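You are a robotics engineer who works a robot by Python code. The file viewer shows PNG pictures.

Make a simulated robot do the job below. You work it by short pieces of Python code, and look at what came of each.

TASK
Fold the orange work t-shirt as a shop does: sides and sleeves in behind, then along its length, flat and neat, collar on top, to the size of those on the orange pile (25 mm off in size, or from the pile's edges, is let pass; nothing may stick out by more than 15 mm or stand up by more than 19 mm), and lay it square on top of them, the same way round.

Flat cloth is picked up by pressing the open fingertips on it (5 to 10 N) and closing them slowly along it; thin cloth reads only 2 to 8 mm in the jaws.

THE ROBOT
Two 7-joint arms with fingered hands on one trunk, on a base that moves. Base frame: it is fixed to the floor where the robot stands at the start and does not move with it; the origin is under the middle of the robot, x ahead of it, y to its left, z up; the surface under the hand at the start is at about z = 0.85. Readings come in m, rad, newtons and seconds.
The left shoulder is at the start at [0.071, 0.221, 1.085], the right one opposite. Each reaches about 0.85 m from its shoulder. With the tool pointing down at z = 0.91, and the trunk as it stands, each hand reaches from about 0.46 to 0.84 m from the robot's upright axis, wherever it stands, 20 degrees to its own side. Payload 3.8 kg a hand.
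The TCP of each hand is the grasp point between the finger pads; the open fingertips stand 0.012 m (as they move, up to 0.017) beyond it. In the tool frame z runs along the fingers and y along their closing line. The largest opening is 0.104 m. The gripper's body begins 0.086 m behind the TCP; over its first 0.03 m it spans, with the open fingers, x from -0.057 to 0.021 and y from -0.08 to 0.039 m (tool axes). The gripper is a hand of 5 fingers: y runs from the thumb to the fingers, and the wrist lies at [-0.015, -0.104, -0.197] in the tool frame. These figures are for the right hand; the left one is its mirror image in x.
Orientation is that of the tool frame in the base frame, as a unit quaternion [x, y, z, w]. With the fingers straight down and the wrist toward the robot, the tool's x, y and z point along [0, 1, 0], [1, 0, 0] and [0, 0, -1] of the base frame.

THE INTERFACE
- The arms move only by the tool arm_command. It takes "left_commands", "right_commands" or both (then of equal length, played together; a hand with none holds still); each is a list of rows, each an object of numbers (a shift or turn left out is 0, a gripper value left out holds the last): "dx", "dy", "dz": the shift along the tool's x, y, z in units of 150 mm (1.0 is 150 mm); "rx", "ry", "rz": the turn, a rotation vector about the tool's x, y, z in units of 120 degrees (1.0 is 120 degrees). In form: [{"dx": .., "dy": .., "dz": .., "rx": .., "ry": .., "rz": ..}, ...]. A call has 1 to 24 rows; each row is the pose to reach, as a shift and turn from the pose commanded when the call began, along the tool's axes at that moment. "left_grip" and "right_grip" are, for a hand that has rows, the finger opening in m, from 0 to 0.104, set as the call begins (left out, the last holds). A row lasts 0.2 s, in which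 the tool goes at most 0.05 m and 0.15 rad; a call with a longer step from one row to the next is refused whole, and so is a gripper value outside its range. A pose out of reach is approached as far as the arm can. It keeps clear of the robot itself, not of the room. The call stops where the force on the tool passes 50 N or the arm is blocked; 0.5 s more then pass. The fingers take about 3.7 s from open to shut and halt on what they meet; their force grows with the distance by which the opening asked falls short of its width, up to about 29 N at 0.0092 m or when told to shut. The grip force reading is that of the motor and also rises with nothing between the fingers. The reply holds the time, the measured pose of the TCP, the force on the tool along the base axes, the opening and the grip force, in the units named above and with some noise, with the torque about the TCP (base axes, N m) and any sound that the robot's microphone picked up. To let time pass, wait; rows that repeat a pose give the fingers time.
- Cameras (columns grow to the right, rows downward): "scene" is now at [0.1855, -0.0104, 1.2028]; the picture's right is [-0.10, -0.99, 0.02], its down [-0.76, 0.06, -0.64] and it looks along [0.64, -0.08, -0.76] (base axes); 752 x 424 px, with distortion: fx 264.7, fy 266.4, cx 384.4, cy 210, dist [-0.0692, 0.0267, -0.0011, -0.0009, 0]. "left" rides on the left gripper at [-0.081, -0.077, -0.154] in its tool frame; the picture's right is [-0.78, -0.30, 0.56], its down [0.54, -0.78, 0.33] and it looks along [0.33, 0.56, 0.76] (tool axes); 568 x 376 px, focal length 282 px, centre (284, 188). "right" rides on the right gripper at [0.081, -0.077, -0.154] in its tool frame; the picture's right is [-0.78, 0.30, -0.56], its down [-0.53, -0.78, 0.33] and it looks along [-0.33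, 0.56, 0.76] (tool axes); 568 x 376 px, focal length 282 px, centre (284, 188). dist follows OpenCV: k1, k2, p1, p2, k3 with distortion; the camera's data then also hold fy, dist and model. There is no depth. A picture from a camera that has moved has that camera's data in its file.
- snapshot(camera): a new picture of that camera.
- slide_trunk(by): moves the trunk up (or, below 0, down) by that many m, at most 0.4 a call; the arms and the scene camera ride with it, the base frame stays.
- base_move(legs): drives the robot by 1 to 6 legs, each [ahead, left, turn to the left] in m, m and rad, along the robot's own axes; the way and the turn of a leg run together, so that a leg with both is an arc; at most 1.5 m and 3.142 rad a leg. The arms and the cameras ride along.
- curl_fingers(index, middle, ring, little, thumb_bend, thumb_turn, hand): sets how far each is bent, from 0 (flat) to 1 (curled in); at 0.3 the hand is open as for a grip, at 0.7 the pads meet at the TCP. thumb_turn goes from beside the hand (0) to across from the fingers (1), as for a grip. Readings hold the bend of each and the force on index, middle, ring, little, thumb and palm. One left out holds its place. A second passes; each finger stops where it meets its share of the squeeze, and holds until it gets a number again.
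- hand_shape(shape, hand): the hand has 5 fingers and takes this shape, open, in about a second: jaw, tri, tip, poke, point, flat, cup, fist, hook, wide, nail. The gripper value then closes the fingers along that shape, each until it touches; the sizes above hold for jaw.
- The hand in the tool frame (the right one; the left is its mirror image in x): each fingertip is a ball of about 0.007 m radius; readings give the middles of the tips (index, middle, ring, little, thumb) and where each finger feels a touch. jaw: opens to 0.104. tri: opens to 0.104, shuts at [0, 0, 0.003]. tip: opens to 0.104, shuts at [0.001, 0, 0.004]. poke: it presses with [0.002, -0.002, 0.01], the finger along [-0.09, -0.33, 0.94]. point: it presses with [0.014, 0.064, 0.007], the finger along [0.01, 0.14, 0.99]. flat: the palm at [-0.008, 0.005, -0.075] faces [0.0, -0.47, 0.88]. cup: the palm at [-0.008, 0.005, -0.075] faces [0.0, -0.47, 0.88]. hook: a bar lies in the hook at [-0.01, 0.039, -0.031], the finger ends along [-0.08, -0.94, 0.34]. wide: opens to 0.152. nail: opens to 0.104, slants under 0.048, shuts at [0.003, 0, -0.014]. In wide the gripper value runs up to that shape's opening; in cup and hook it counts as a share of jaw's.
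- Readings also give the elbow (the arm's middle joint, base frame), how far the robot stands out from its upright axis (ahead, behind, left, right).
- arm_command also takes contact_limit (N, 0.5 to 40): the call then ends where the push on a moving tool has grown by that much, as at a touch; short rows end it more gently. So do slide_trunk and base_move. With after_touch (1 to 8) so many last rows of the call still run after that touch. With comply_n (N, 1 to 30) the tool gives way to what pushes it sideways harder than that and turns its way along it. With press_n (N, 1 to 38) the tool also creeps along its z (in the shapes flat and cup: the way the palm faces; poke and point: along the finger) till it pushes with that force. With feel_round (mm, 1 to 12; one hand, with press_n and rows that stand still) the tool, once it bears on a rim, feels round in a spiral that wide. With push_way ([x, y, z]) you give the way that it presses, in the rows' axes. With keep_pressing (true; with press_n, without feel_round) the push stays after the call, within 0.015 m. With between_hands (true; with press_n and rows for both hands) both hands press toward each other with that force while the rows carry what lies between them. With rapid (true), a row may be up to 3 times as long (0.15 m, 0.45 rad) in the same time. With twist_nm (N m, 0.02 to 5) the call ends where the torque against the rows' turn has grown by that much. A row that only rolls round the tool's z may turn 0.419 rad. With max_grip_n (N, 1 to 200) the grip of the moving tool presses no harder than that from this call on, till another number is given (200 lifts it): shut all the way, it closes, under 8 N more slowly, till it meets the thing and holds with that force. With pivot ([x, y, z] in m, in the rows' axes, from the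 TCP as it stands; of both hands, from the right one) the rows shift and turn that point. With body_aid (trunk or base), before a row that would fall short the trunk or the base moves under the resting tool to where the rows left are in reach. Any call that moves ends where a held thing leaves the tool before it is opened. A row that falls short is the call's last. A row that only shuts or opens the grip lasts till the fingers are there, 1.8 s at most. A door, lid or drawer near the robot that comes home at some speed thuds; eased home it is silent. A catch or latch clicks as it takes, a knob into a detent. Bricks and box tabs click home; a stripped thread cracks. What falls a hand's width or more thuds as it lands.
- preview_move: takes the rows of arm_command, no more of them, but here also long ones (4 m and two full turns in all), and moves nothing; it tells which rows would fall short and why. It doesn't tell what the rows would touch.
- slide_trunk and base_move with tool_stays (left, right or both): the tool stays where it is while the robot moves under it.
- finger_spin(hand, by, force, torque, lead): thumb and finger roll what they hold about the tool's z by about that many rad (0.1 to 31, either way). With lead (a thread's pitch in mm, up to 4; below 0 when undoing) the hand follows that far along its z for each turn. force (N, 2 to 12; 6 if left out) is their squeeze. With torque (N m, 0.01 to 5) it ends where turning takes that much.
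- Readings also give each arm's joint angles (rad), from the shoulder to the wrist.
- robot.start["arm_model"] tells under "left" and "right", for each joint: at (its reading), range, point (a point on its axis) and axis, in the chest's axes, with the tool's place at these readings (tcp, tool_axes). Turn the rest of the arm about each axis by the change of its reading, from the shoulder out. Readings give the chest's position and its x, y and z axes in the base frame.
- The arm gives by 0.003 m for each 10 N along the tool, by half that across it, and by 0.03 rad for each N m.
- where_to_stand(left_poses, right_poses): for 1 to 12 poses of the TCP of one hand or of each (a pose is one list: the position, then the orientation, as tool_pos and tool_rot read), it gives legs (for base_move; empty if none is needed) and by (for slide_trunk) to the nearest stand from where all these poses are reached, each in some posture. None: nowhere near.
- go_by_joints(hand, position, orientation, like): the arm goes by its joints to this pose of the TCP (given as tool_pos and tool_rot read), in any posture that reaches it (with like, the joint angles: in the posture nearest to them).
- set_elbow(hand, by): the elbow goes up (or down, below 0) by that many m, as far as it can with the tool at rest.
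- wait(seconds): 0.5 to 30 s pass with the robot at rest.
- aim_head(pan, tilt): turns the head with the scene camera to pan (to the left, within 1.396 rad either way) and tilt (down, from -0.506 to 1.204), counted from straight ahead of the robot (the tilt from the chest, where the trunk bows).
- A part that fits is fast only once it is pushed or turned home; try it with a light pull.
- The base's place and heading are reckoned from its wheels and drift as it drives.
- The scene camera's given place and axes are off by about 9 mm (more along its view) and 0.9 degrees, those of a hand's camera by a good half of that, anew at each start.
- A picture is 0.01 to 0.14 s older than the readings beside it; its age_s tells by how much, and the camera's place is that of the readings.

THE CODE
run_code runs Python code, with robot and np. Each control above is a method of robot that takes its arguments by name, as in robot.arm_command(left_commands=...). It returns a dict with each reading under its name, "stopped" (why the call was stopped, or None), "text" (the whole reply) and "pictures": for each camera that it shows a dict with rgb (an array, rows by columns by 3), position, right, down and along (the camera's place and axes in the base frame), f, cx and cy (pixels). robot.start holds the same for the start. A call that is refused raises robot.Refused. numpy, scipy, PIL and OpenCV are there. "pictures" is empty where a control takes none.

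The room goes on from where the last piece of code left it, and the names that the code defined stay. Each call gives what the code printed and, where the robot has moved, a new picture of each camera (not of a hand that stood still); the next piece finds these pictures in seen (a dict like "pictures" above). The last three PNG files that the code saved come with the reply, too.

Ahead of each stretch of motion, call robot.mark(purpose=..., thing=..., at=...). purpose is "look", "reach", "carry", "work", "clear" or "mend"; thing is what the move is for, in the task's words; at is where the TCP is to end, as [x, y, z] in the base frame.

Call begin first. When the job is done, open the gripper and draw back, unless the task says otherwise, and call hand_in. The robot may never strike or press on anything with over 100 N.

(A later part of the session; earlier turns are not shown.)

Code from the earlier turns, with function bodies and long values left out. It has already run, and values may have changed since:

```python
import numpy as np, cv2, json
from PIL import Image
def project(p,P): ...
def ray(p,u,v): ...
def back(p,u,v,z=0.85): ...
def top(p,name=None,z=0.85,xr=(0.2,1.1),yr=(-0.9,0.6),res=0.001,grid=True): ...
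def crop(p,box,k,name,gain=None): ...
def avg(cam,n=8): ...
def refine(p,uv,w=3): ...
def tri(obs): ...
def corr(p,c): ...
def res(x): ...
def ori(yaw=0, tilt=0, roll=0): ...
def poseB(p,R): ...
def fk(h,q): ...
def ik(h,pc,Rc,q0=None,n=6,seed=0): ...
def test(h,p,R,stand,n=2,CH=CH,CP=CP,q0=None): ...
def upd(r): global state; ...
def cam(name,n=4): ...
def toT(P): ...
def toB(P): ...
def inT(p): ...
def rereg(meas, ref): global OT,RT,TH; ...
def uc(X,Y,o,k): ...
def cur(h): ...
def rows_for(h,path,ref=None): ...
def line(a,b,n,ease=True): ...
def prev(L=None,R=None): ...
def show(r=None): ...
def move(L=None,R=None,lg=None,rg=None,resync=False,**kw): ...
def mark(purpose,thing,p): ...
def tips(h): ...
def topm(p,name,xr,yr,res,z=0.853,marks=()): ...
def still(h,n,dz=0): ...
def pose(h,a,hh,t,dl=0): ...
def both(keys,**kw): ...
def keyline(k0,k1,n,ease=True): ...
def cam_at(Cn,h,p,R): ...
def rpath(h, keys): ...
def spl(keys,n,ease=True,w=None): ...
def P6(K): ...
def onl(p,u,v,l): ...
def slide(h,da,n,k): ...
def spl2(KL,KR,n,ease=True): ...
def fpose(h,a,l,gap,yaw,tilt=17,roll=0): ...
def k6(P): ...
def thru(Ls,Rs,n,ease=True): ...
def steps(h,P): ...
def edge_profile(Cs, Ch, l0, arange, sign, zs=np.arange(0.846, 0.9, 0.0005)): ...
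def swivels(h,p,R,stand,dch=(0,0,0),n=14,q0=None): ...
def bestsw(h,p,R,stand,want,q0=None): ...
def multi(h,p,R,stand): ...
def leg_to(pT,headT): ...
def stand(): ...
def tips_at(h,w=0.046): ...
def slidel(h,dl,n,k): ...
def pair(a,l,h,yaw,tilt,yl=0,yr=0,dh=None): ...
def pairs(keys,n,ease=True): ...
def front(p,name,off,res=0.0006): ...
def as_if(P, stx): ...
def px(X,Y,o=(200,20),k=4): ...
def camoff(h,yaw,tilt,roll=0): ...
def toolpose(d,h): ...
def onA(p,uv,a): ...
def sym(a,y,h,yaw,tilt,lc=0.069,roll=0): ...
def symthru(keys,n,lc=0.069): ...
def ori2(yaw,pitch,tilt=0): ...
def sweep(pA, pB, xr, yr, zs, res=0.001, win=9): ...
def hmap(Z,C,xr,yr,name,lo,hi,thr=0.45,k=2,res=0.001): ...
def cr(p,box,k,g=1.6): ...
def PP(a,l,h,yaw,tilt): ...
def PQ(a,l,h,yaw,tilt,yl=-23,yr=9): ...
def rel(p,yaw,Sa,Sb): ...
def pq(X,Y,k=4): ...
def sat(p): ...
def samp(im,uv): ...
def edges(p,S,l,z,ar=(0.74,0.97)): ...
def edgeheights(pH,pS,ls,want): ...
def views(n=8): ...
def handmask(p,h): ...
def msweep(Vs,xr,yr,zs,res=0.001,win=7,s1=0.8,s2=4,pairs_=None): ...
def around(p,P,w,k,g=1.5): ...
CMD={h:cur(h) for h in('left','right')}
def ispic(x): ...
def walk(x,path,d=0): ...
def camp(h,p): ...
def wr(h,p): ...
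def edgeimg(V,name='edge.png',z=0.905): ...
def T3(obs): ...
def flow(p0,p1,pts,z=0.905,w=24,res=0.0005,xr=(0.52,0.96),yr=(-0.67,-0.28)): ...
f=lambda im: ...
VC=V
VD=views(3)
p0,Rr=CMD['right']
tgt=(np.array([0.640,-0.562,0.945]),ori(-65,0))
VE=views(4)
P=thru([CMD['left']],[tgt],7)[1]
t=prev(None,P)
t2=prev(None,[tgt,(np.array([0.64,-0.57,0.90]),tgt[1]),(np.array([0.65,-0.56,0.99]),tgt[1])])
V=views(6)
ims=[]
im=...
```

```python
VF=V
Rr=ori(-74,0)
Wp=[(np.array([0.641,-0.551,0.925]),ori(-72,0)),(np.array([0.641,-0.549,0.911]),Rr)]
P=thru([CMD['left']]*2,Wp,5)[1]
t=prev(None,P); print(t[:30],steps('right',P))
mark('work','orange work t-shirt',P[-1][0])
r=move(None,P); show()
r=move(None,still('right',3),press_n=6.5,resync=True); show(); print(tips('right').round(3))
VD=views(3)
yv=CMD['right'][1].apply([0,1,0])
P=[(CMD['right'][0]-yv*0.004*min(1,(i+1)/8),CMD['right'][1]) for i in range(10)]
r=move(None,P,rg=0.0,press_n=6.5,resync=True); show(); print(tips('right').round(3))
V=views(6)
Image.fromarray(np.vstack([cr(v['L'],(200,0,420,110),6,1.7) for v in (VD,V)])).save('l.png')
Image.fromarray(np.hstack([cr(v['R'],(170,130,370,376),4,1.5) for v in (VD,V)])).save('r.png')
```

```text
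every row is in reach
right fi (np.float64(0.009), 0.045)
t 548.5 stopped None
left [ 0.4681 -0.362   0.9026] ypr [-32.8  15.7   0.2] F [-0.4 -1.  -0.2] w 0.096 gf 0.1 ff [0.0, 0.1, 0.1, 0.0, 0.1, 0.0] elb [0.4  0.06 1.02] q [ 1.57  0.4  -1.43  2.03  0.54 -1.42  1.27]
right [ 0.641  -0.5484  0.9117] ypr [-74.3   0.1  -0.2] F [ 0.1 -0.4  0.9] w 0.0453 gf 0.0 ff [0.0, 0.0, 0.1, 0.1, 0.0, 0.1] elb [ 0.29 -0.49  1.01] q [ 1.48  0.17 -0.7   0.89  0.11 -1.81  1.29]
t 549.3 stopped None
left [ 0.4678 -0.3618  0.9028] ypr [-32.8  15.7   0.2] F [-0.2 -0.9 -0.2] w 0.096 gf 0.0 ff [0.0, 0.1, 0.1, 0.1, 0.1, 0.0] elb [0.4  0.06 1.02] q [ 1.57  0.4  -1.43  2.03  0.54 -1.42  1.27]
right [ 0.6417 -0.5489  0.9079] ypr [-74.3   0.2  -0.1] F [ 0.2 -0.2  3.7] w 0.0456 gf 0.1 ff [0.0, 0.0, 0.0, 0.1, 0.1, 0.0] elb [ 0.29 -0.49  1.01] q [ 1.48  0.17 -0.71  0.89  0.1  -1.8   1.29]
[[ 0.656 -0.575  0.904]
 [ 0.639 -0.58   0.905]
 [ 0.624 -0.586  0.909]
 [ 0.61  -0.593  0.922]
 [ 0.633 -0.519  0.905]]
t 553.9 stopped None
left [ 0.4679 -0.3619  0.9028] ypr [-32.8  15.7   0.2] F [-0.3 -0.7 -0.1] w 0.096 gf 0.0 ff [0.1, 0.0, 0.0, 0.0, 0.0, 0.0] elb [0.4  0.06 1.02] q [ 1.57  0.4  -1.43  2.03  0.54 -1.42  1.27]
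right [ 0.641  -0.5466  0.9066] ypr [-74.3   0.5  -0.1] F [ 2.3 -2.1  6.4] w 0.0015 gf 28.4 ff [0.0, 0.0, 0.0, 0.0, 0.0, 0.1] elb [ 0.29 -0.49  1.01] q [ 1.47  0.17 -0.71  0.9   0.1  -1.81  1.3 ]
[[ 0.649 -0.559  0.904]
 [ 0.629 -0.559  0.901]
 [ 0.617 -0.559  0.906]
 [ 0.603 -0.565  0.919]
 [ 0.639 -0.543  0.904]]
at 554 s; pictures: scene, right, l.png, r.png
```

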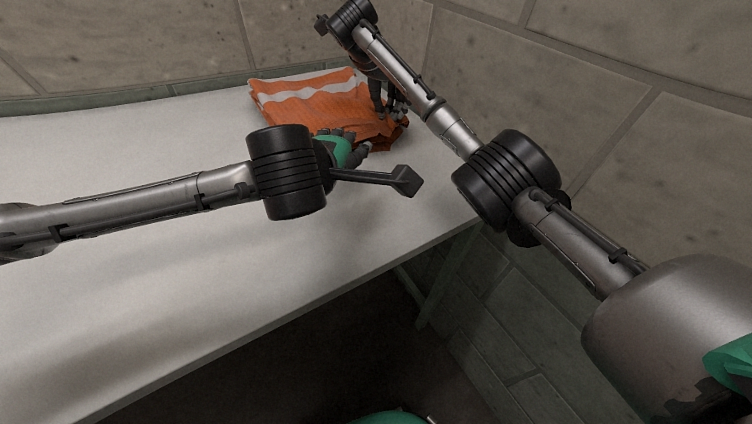

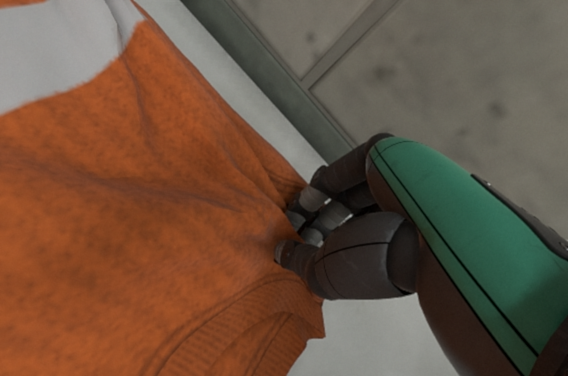

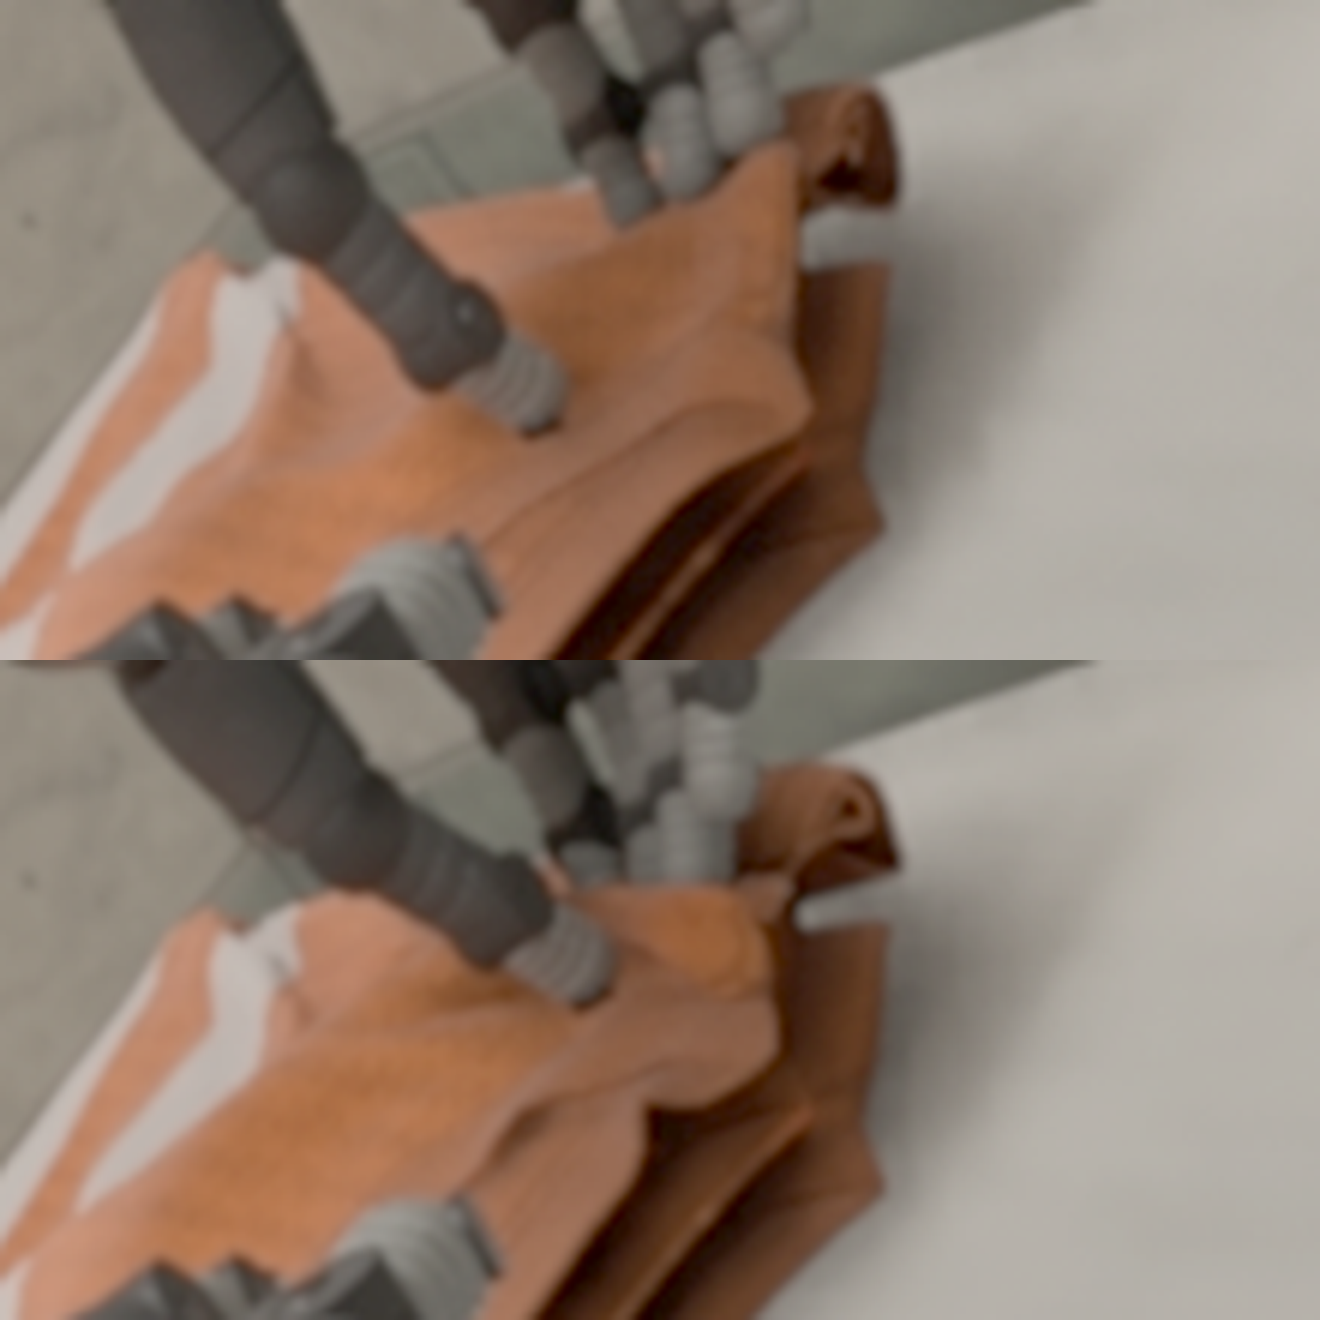

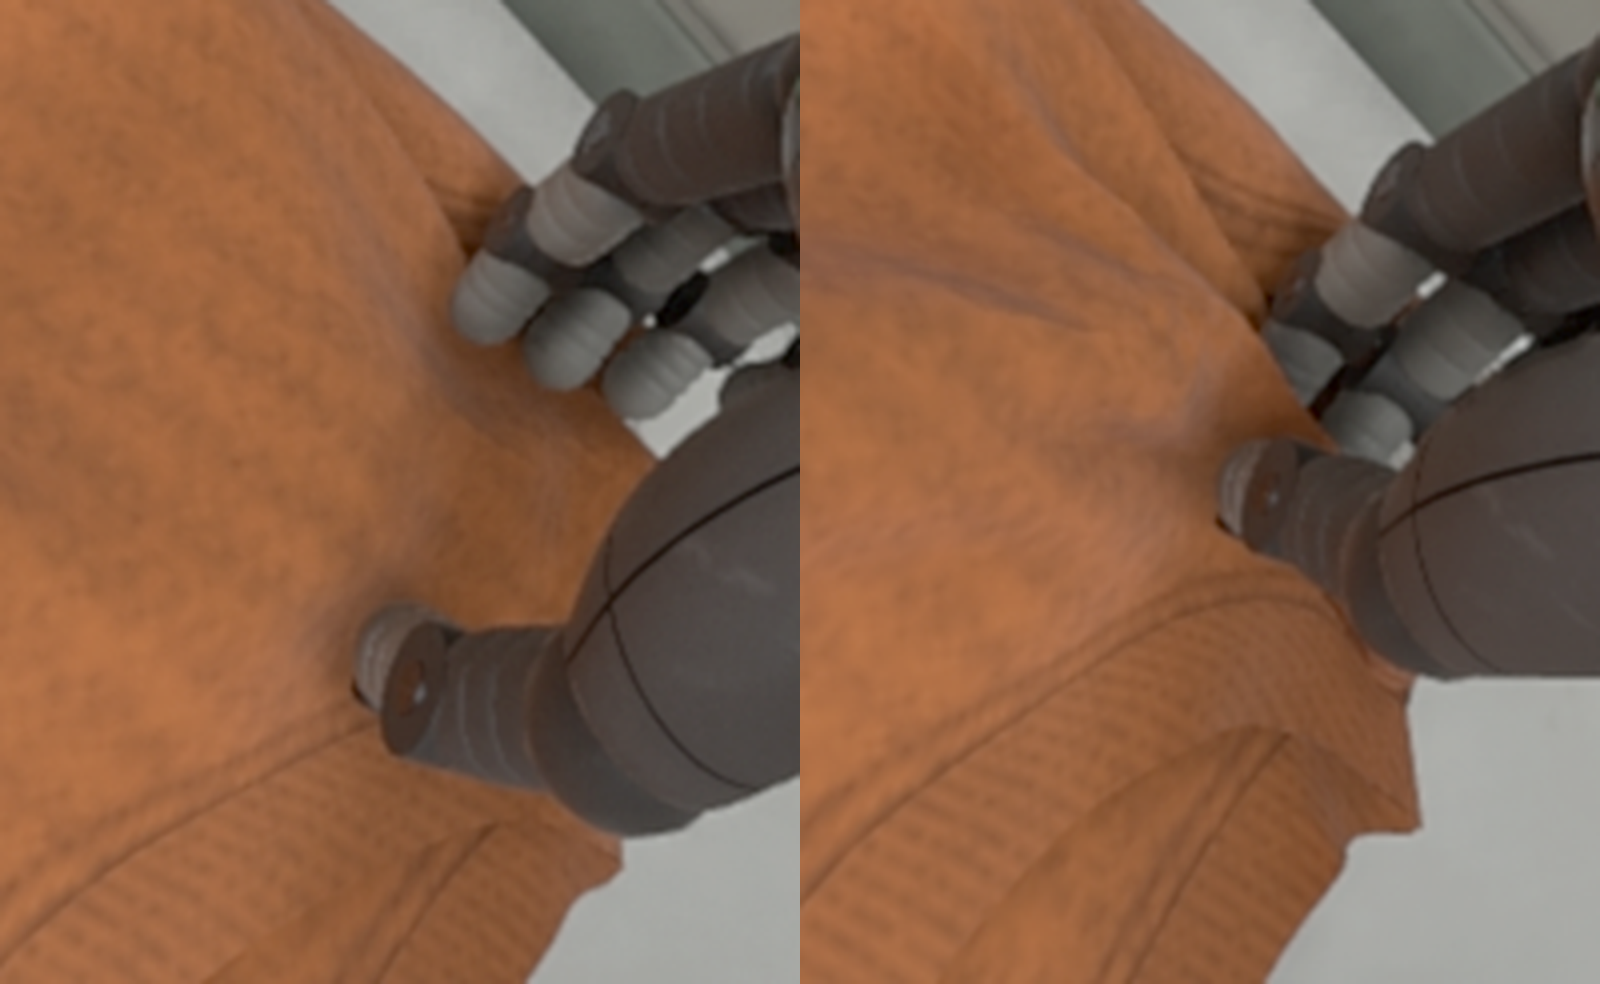

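```python
VG=V
p0,Rr=CMD['right']
P=[(p0+np.array([0.0003*d/0.005,-0.25*d,d]),Rr) for d in (0.003,0.008,0.015,0.023,0.031,0.036)]
mark('work','orange work t-shirt',P[-1][0])
r=move(None,P,resync=True); show()
V=views(6)
Image.fromarray(cr(V['L'],(180,0,420,150),6,1.7)).save('l.png')
Image.fromarray(cr(V['S'],(300,60,430,170),9,1.7)).save('s.png')
```

```text
t 555.6 stopped None
left [ 0.4682 -0.3619  0.9027] ypr [-32.8  15.7   0.2] F [-0.2 -0.9 -0.3] w 0.096 gf 0.1 ff [0.1, 0.0, 0.0, 0.1, 0.1, 0.0] elb [0.4  0.06 1.02] q [ 1.57  0.4  -1.43  2.03  0.54 -1.42  1.27]
right [ 0.6426 -0.5539  0.9391] ypr [-74.2   0.2  -0.3] F [0.4 0.4 0. ] w 0.0009 gf 29.0 ff [0.0, 0.1, 0.0, 0.0, 0.0, 0.0] elb [ 0.29 -0.49  1.03] q [ 1.54  0.16 -0.69  0.85  0.11 -1.83  1.25]
at 556 s; pictures: scene, right, l.png, s.png
```

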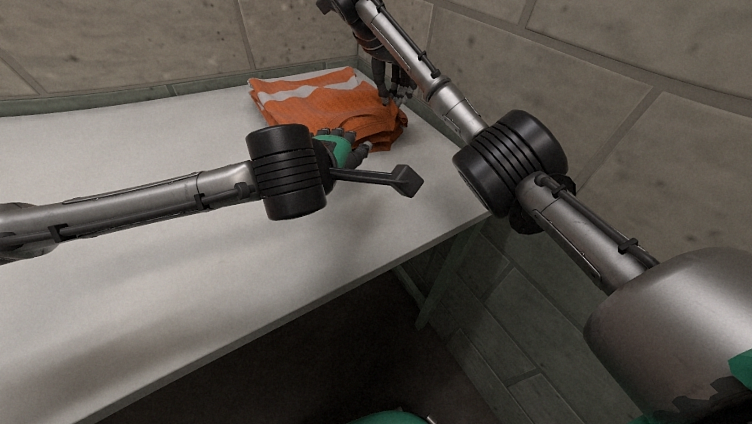

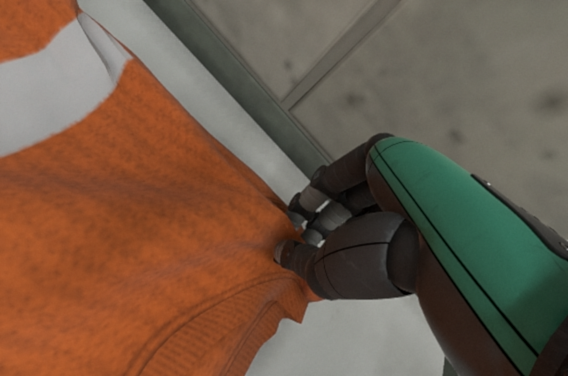

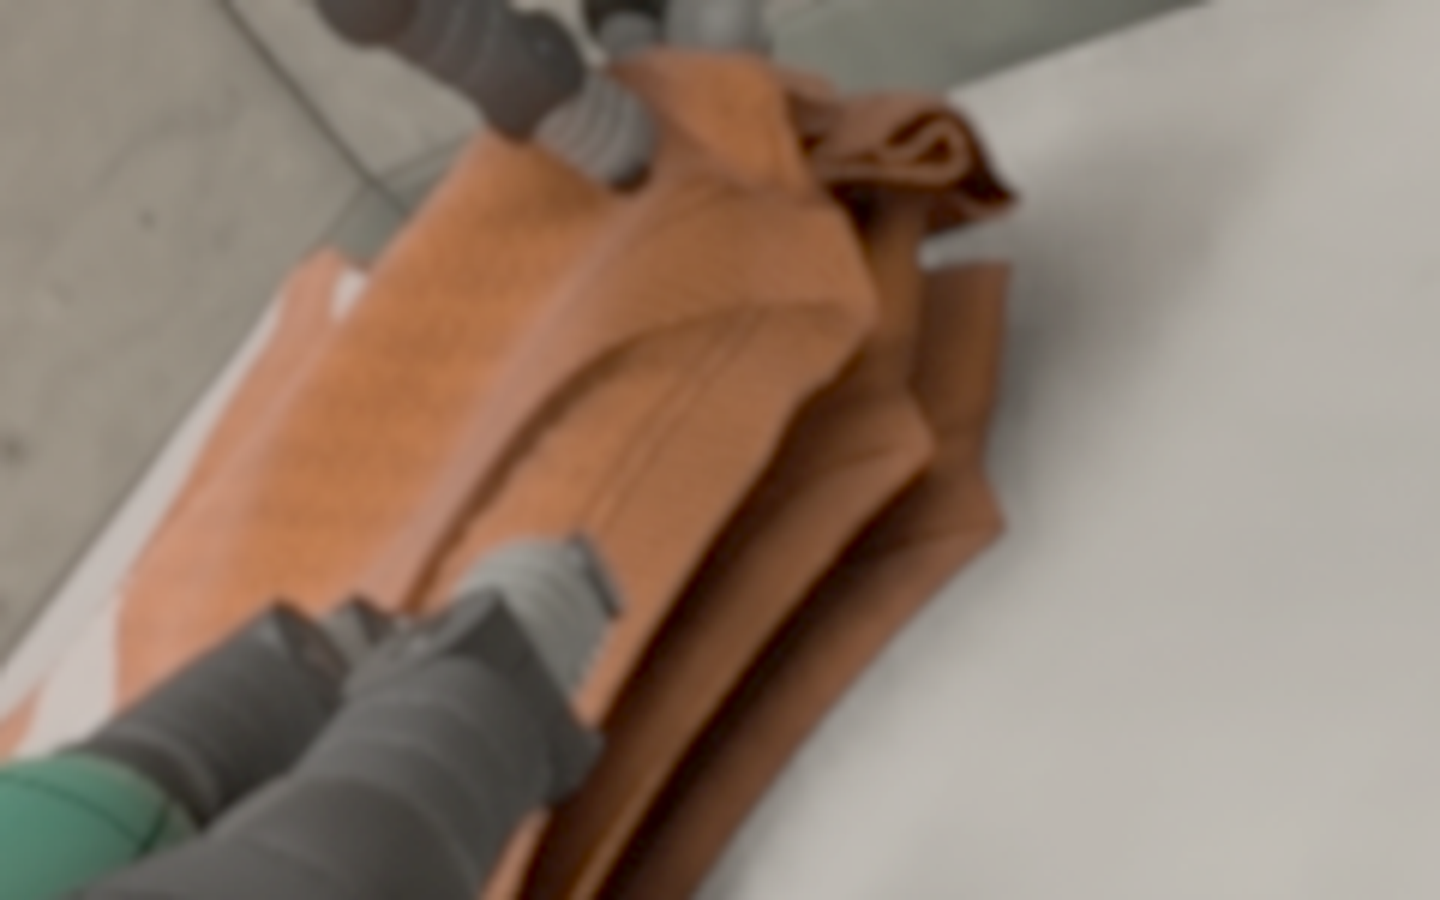

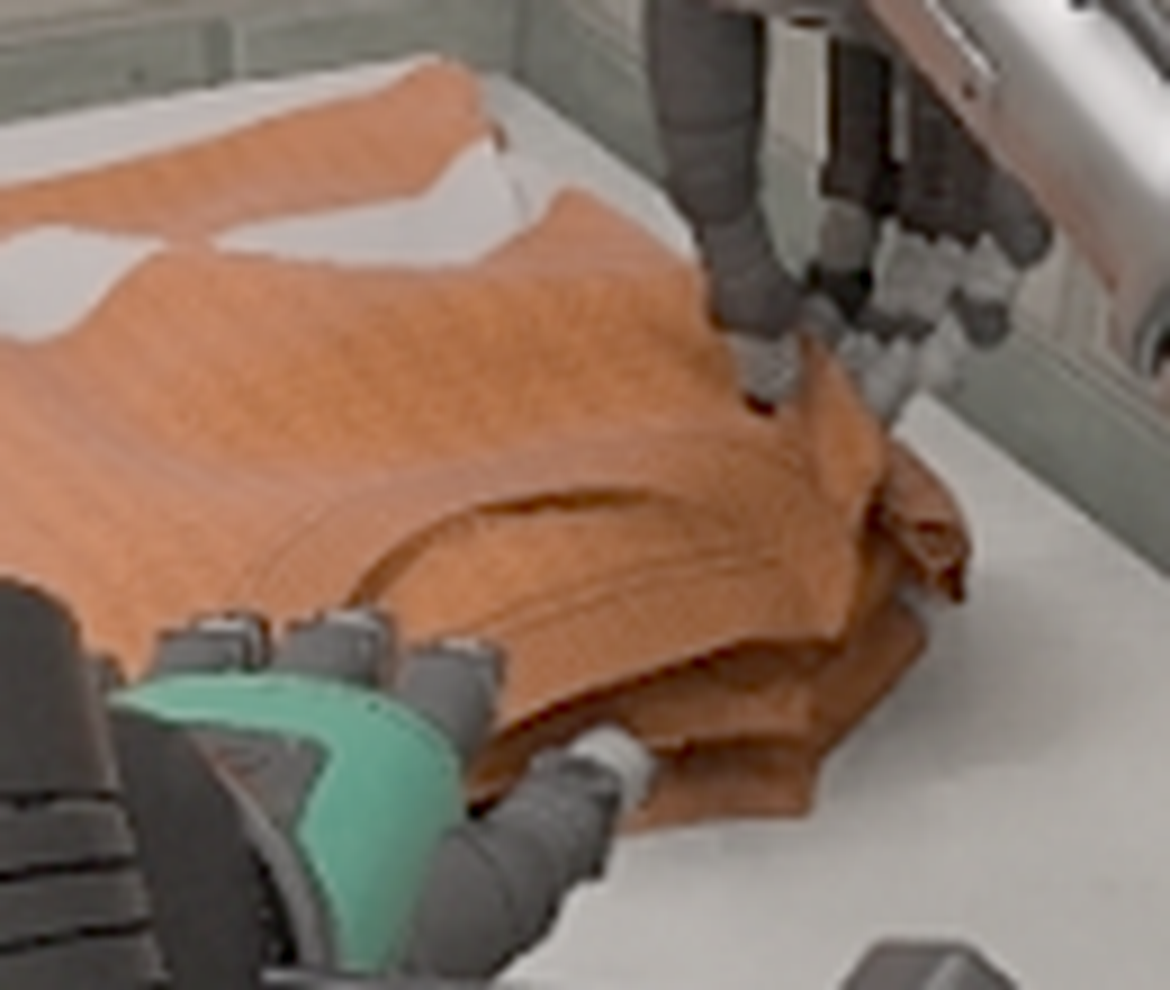

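```python
VH=V
p0,Rr=CMD['right']
P=[(p0+np.array([0.2*d,0.1*d,d]),Rr) for d in (0.004,0.011,0.019,0.027,0.033)]
mark('work','orange work t-shirt',P[-1][0])
r=move(None,P,resync=True); show()
V=views(6)
Image.fromarray(cr(V['L'],(180,0,420,150),6,1.9)).save('l.png')
Image.fromarray(cr(V['S'],(300,50,430,170),9,1.7)).save('s.png')
```

```text
t 557.2 stopped None
left [ 0.4683 -0.362   0.9026] ypr [-32.8  15.7   0.2] F [-0.2 -0.8 -0.2] w 0.096 gf 0.1 ff [0.1, 0.0, 0.1, 0.0, 0.0, 0.1] elb [0.4  0.06 1.02] q [ 1.57  0.4  -1.43  2.03  0.54 -1.42  1.27]
right [ 0.6491 -0.5511  0.972 ] ypr [-74.2   0.2  -0.2] F [0.8 0.2 0.2] w 0.0009 gf 29.7 ff [0.0, 0.0, 0.0, 0.1, 0.0, 0.0] elb [ 0.3  -0.48  1.06] q [ 1.64  0.12 -0.68  0.74  0.1  -1.83  1.22]
at 557 s; pictures: scene, right, l.png, s.png
```

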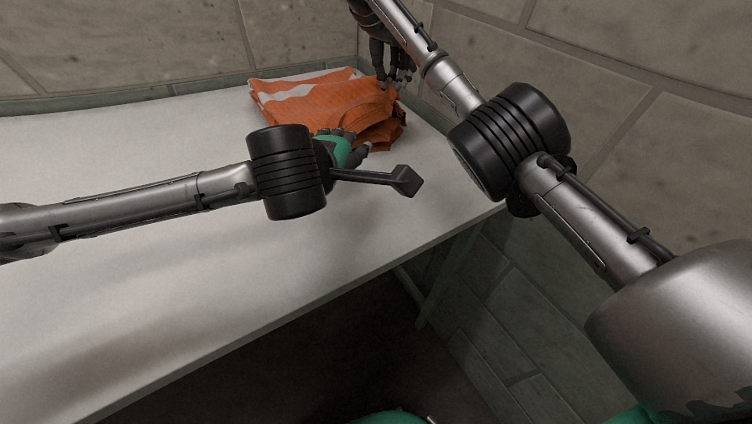

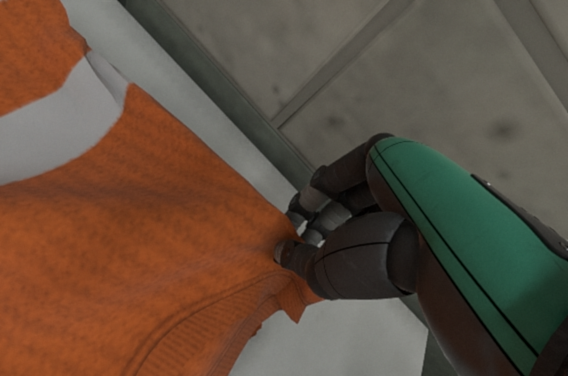

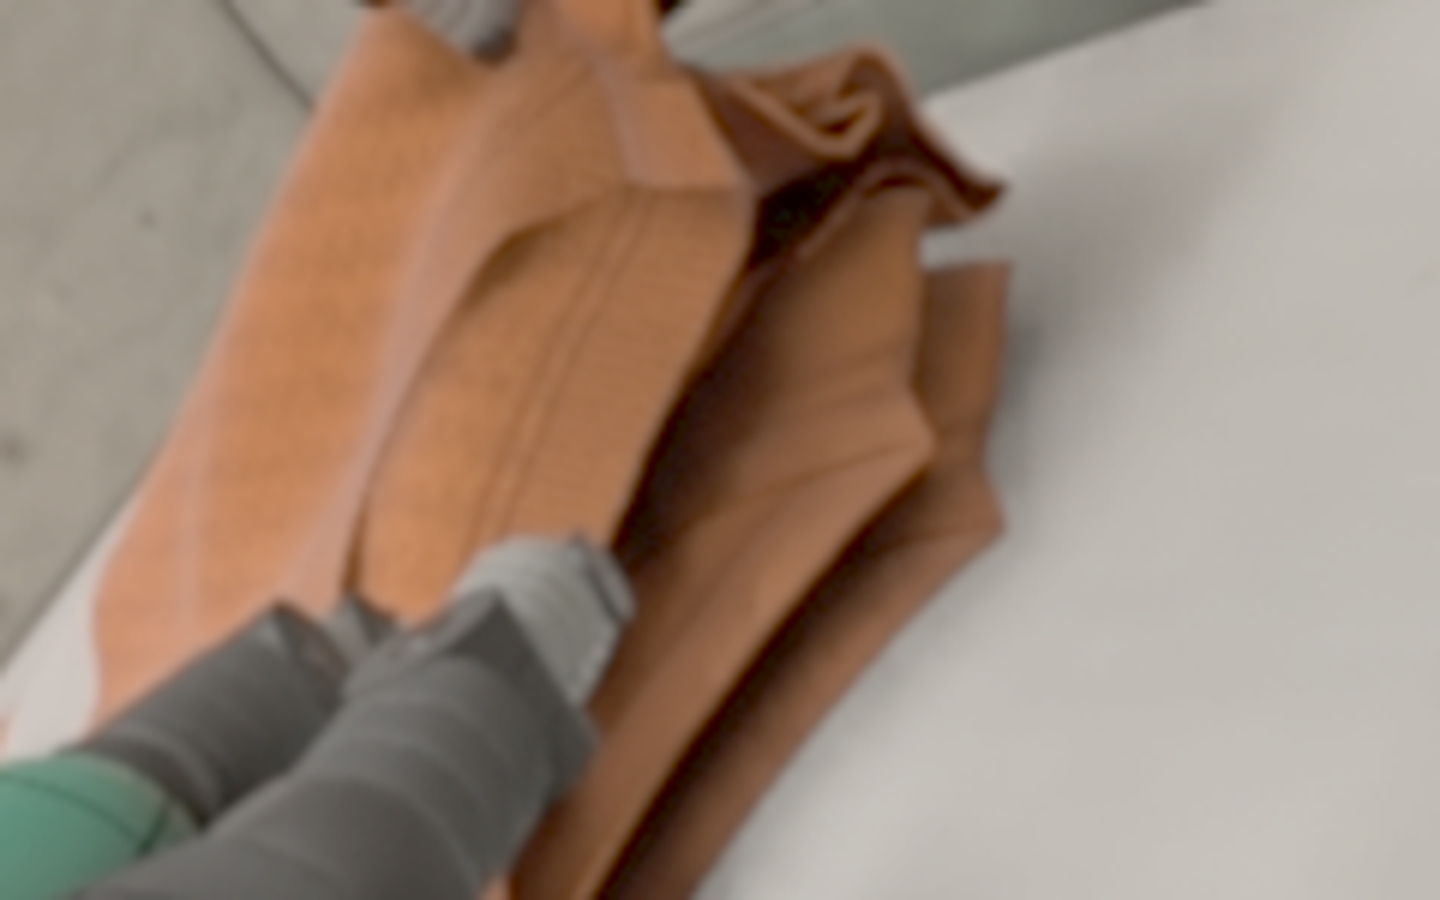

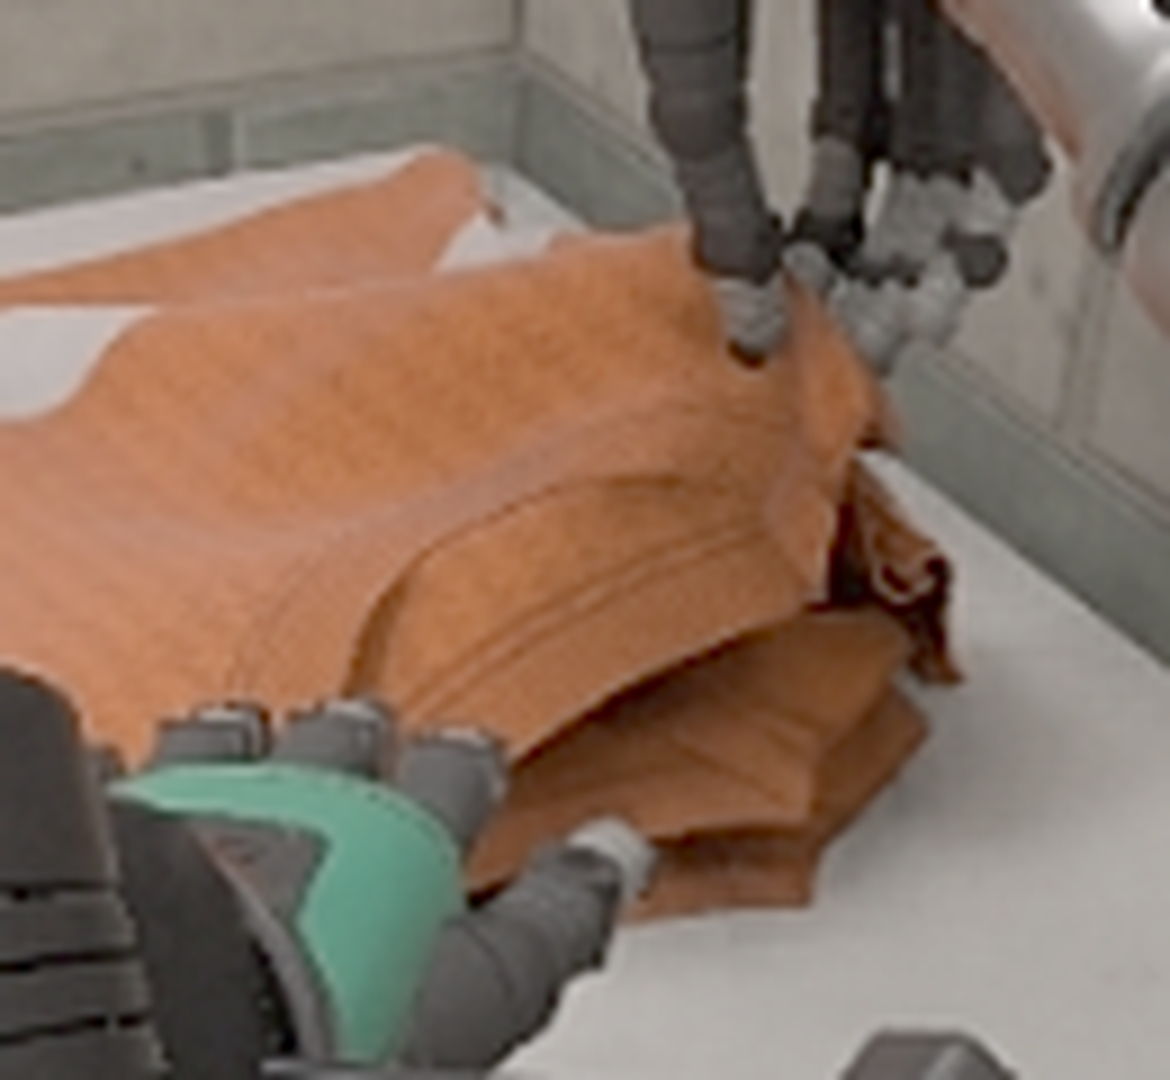

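```python
VI=views(16)
def up(p,P0,W,Hh,res,g=2.2):
    # upright virtual view looking at P0
    f=np.array(P0)-p['position']; d=np.linalg.norm(f); f/=d; rt=np.cross(f,[0,0,1]); rt/=np.linalg.norm(rt); u=np.cross(rt,f)
    xs=np.arange(-W/2,W/2,res); ys=np.arange(Hh/2,-Hh/2,-res); Y,X_=np.meshgrid(ys,xs,indexing='ij')
    uv,zz=project(p,np.array(P0)+X_[...,None]*rt+Y[...,None]*u)
    im=cv2.remap(p['rgb'],uv[...,0].astype('f4'),uv[...,1].astype('f4'),cv2.INTER_CUBIC)
    return (255*(im/255.)**(1/g)).astype('u1')
def onAview(p,a,lr,zr,res=0.0002,g=2.2):
    ls=np.arange(lr[1],lr[0],-res); zs=np.arange(zr[1],zr[0],-res); Z,L_=np.meshgrid(zs,ls,indexing='ij')
    uv,zz=project(p,np.stack([np.full_like(Z,a),L_,Z],-1))
    im=cv2.remap(p['rgb'],uv[...,0].astype('f4'),uv[...,1].astype('f4'),cv2.INTER_CUBIC)
    im=(255*(im/255.)**(1/g)).astype('u1').copy()
    for l in np.arange(np.ceil(lr[0]*50)/50,lr[1],0.02):
        c=int((lr[1]-l)/res); cv2.line(im,(c,0),(c,25),(0,255,255),1); cv2.line(im,(c,im.shape[0]-25),(c,im.shape[0]),(0,255,255),1); cv2.putText(im,f'{l:.2f}',(c+2,14),0,0.45,(0,255,255),1)
    for z in np.arange(np.ceil(zr[0]*50)/50,zr[1],0.02):
        r_=int((zr[1]-z)/res); cv2.line(im,(0,r_),(25,r_),(0,255,255),1); cv2.line(im,(im.shape[1]-25,r_),(im.shape[1],r_),(0,255,255),1); cv2.putText(im,f'{z:.2f}',(2,r_-2),0,0.45,(0,255,255),1)
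    return im
Image.fromarray(np.vstack([np.hstack([onAview(v[k],0.62,(-0.65,-0.48),(0.85,0.99),0.00025) for k in 'LS']) for v in (VI,VC)])).save('t.png')
```

```text
at 557 s; pictures: t.png
```

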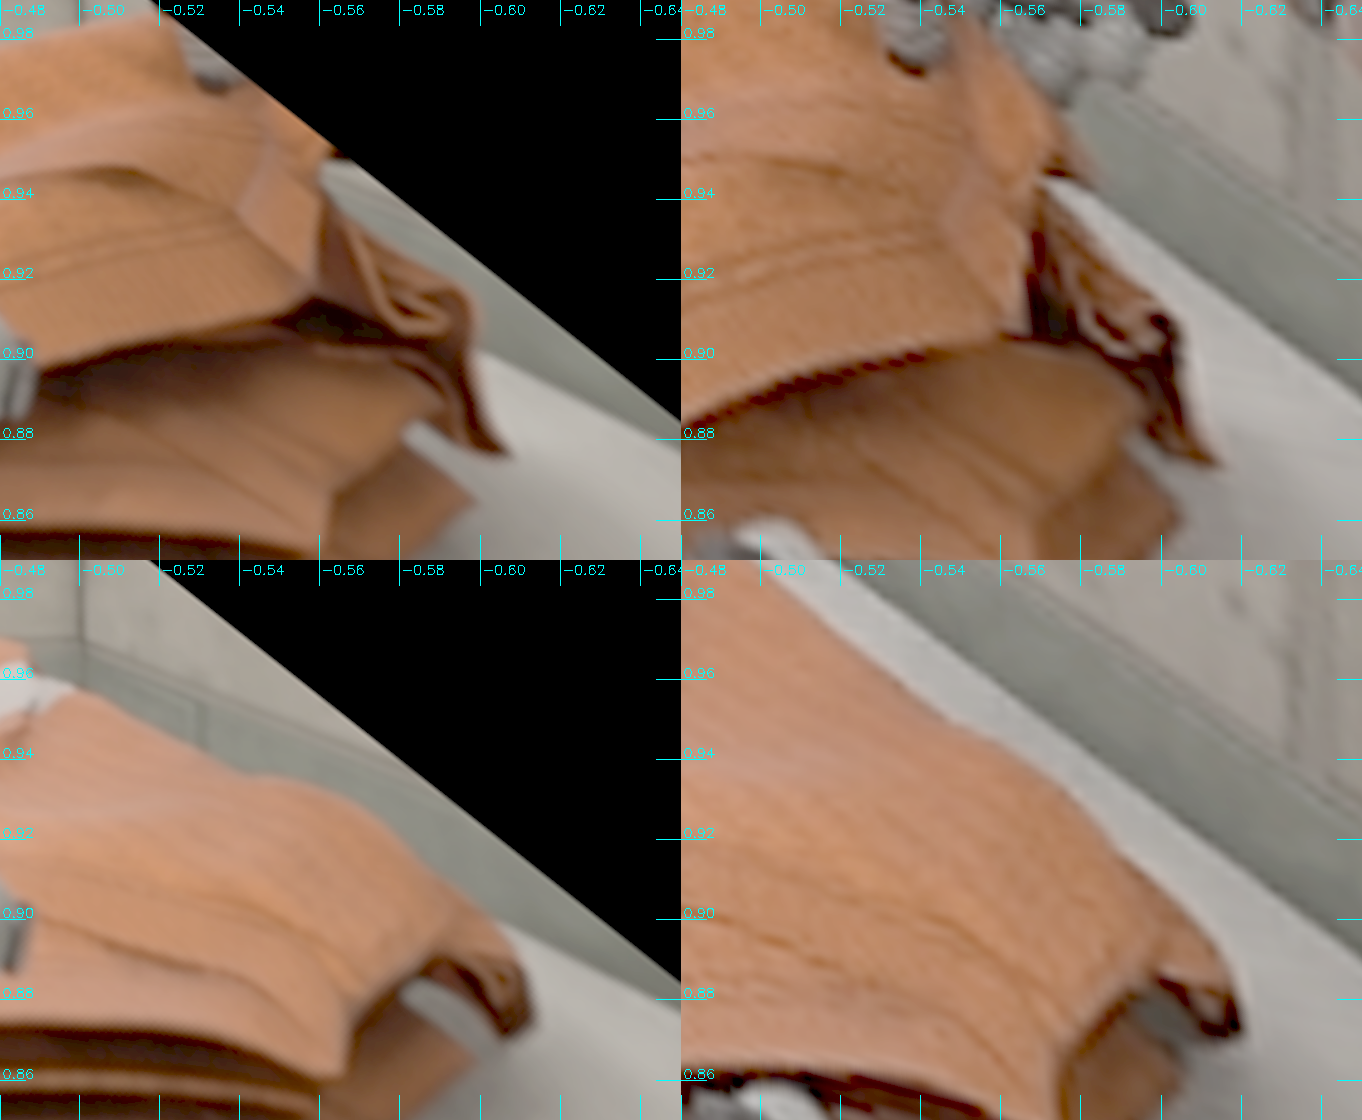

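```python
p0,Rr=CMD['right']
Wp=[(np.array([0.644,-0.549,0.94]),Rr),(np.array([0.640,-0.549,0.917]),Rr)]
P=thru([CMD['left']]*2,Wp,7)[1]
mark('mend','orange work t-shirt',P[-1][0])
r=move(None,P); show()
p0,Rr=CMD['right']
P=[(p0+[0,0,d],Rr) for d in (0,0,0,0,0.001,0.003,0.007,0.012,0.016,0.018)]
r=move(None,P,rg=0.046); show()
V=views(8); VJ=V
Image.fromarray(np.hstack([onAview(V[k],0.62,(-0.65,-0.48),(0.85,0.99),0.00025) for k in 'LS'])).save('t.png')
im=top(V['R'],None,0.90,(0.55,0.78),(-0.68,-0.45),0.0003)
Image.fromarray((255*(im/255.)**(1/1.4)).astype('u1')).save('r.png')
```

```text
t 558.9 stopped None
left [ 0.4682 -0.362   0.9025] ypr [-32.8  15.7   0.2] F [-0.2 -0.8 -0.2] w 0.096 gf 0.0 ff [0.1, 0.0, 0.0, 0.0, 0.0, 0.1] elb [0.4  0.06 1.02] q [ 1.57  0.4  -1.43  2.03  0.54 -1.42  1.27]
right [ 0.6399 -0.5491  0.9172] ypr [-74.2   0.2  -0.2] F [ 0.5 -0.   1.1] w 0.0009 gf 29.2 ff [0.0, 0.0, 0.1, 0.1, 0.0, 0.0] elb [ 0.29 -0.49  1.01] q [ 1.48  0.17 -0.68  0.9   0.09 -1.82  1.27]
t 562.4 stopped None
left [ 0.4682 -0.362   0.9025] ypr [-32.8  15.7   0.2] F [-0.2 -0.8 -0.1] w 0.096 gf 0.0 ff [0.1, 0.0, 0.0, 0.1, 0.0, 0.0] elb [0.4  0.06 1.02] q [ 1.57  0.4  -1.43  2.03  0.54 -1.42  1.27]
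right [ 0.6403 -0.5491  0.9352] ypr [-74.2   0.2  -0.2] F [ 0.5 -0.4  0.3] w 0.0459 gf 0.2 ff [0.1, 0.1, 0.0, 0.0, 0.0, 0.0] elb [ 0.29 -0.49  1.02] q [ 1.52  0.16 -0.67  0.88  0.09 -1.84  1.25]
at 562 s; pictures: scene, right, t.png, r.png
```

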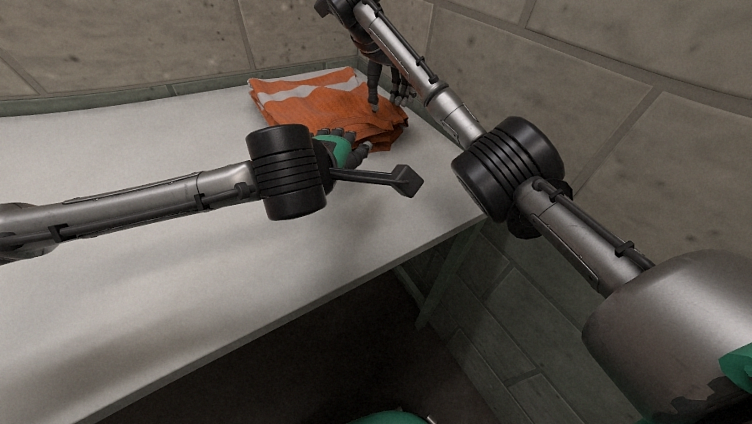

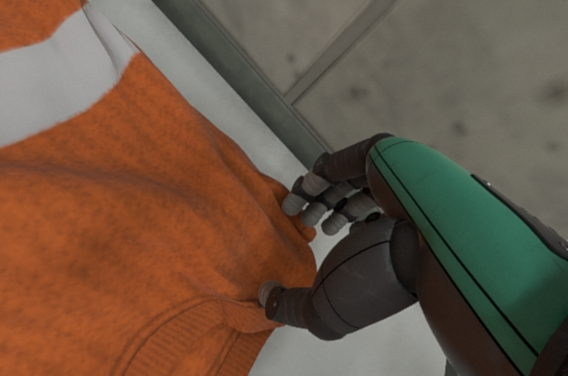

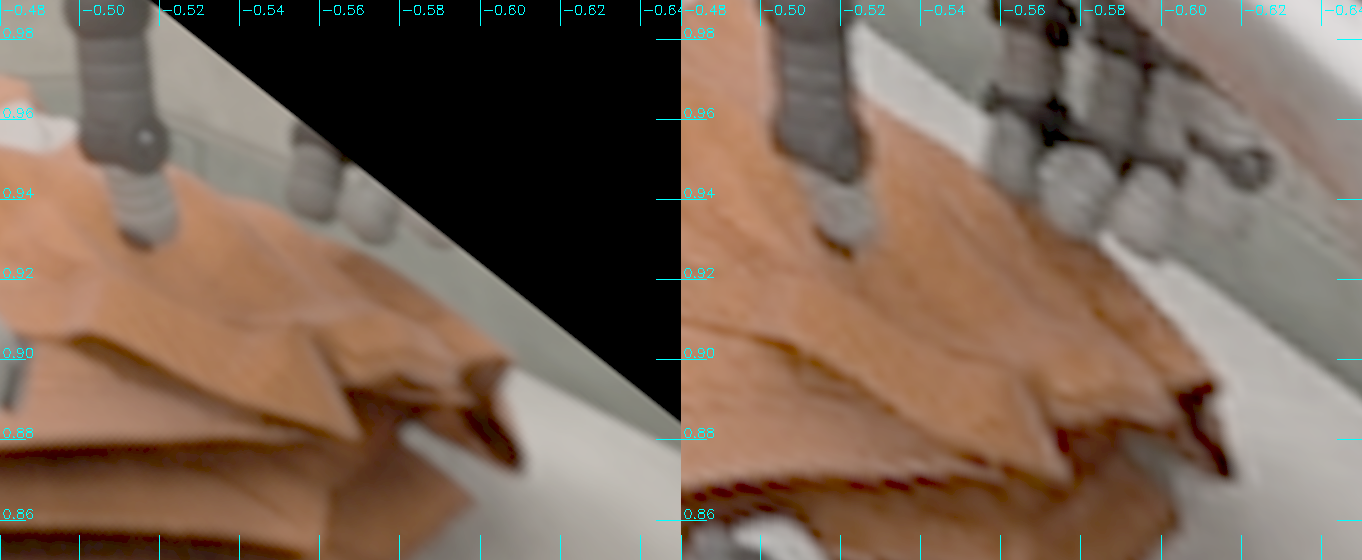

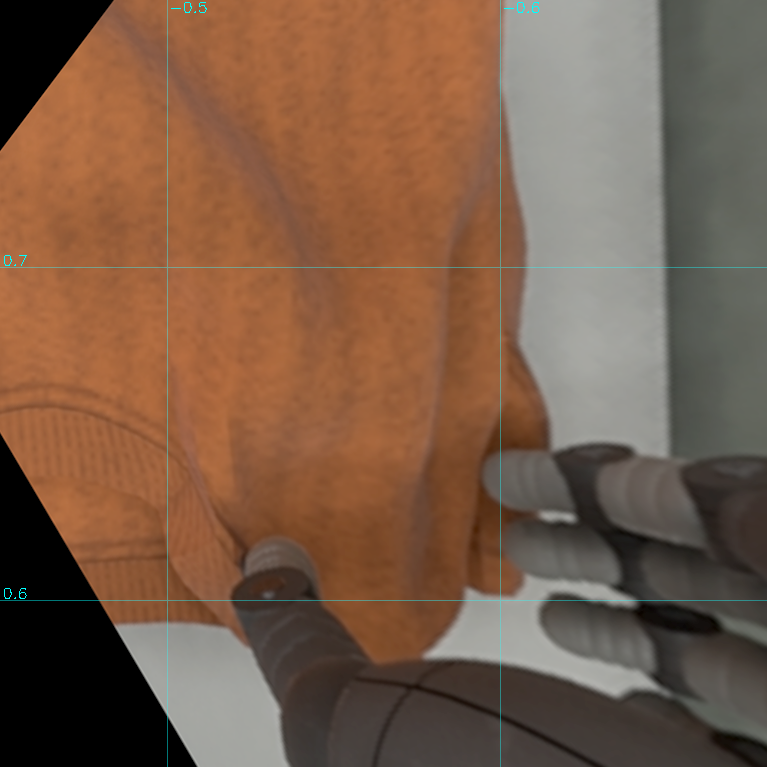

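```python
Rr=ori(-76,0)
Wp=[(np.array([0.612,-0.546,0.930]),Rr),(np.array([0.606,-0.545,0.907]),Rr)]
P=thru([CMD['left']]*2,Wp,6)[1]
t=prev(None,P); print(t[:30],steps('right',P))
mark('work','orange work t-shirt',P[-1][0])
r=move(None,P); show()
r=move(None,still('right',4),press_n=6.0,resync=True); show(); print(tips('right').round(3))
VD=views(3)
yv=CMD['right'][1].apply([0,1,0])
P=[(CMD['right'][0]-yv*0.002*min(1,(i+1)/8),CMD['right'][1]) for i in range(10)]
r=move(None,P,rg=0.0,press_n=6.0,resync=True); show(); print(tips('right').round(3))
V=views(6)
Image.fromarray(np.vstack([np.hstack([onAview(v[k],0.62,(-0.65,-0.48),(0.85,0.97),0.00025) for k in 'LS']) for v in (VD,V)])).save('t.png')
Image.fromarray(np.hstack([cr(v['R'],(170,130,370,376),4,1.5) for v in (VD,V)])).save('r.png')
```

```text
every row is in reach
right fi (np.float64(0.011), 0.013)
t 564.0 stopped None
left [ 0.4682 -0.362   0.9027] ypr [-32.8  15.7   0.2] F [-0.3 -1.  -0.2] w 0.096 gf 0.0 ff [0.1, 0.1, 0.1, 0.1, 0.0, 0.0] elb [0.4  0.06 1.02] q [ 1.58  0.4  -1.43  2.04  0.54 -1.42  1.27]
right [ 0.6056 -0.5448  0.9075] ypr [-75.9  -0.2  -0.1] F [0.5 0.1 1.9] w 0.0459 gf 0.1 ff [0.0, 0.0, 0.1, 0.0, 0.0, 0.0] elb [ 0.27 -0.52  0.98] q [ 1.37  0.26 -0.68  1.16  0.12 -1.95  1.33]
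t 565.0 stopped None
left [ 0.4677 -0.3619  0.9028] ypr [-32.8  15.7   0.2] F [-0.4 -0.8 -0.1] w 0.096 gf 0.1 ff [0.0, 0.1, 0.1, 0.1, 0.0, 0.0] elb [0.4  0.06 1.02] q [ 1.58  0.4  -1.43  2.04  0.54 -1.42  1.27]
right [ 0.6061 -0.5448  0.9056] ypr [-75.9  -0.    0. ] F [ 0.4 -0.   4.4] w 0.0459 gf 0.1 ff [0.1, 0.0, 0.0, 0.0, 0.0, 0.0] elb [ 0.27 -0.51  0.98] q [ 1.37  0.26 -0.68  1.15  0.11 -1.94  1.33]
[[ 0.619 -0.572  0.902]
 [ 0.603 -0.576  0.901]
 [ 0.587 -0.583  0.906]
 [ 0.573 -0.587  0.918]
 [ 0.599 -0.515  0.903]]
t 569.5 stopped None
left [ 0.4677 -0.3618  0.9032] ypr [-32.8  15.7   0.2] F [-0.3 -0.8 -0.2] w 0.096 gf 0.1 ff [0.0, 0.1, 0.0, 0.0, 0.1, 0.0] elb [0.4  0.06 1.02] q [ 1.58  0.4  -1.43  2.04  0.54 -1.42  1.27]
right [ 0.6053 -0.5425  0.9036] ypr [-75.9  -0.    0.1] F [-0.2  0.8  6.2] w 0.0003 gf 28.7 ff [0.0, 0.0, 0.0, 0.1, 0.0, 0.0] elb [ 0.27 -0.51  0.98] q [ 1.36  0.26 -0.68  1.16  0.11 -1.95  1.34]
[[ 0.616 -0.56   0.9  ]
 [ 0.593 -0.534  0.905]
 [ 0.579 -0.554  0.904]
 [ 0.566 -0.559  0.915]
 [ 0.609 -0.547  0.903]]
at 570 s; pictures: scene, right, t.png, r.png
```

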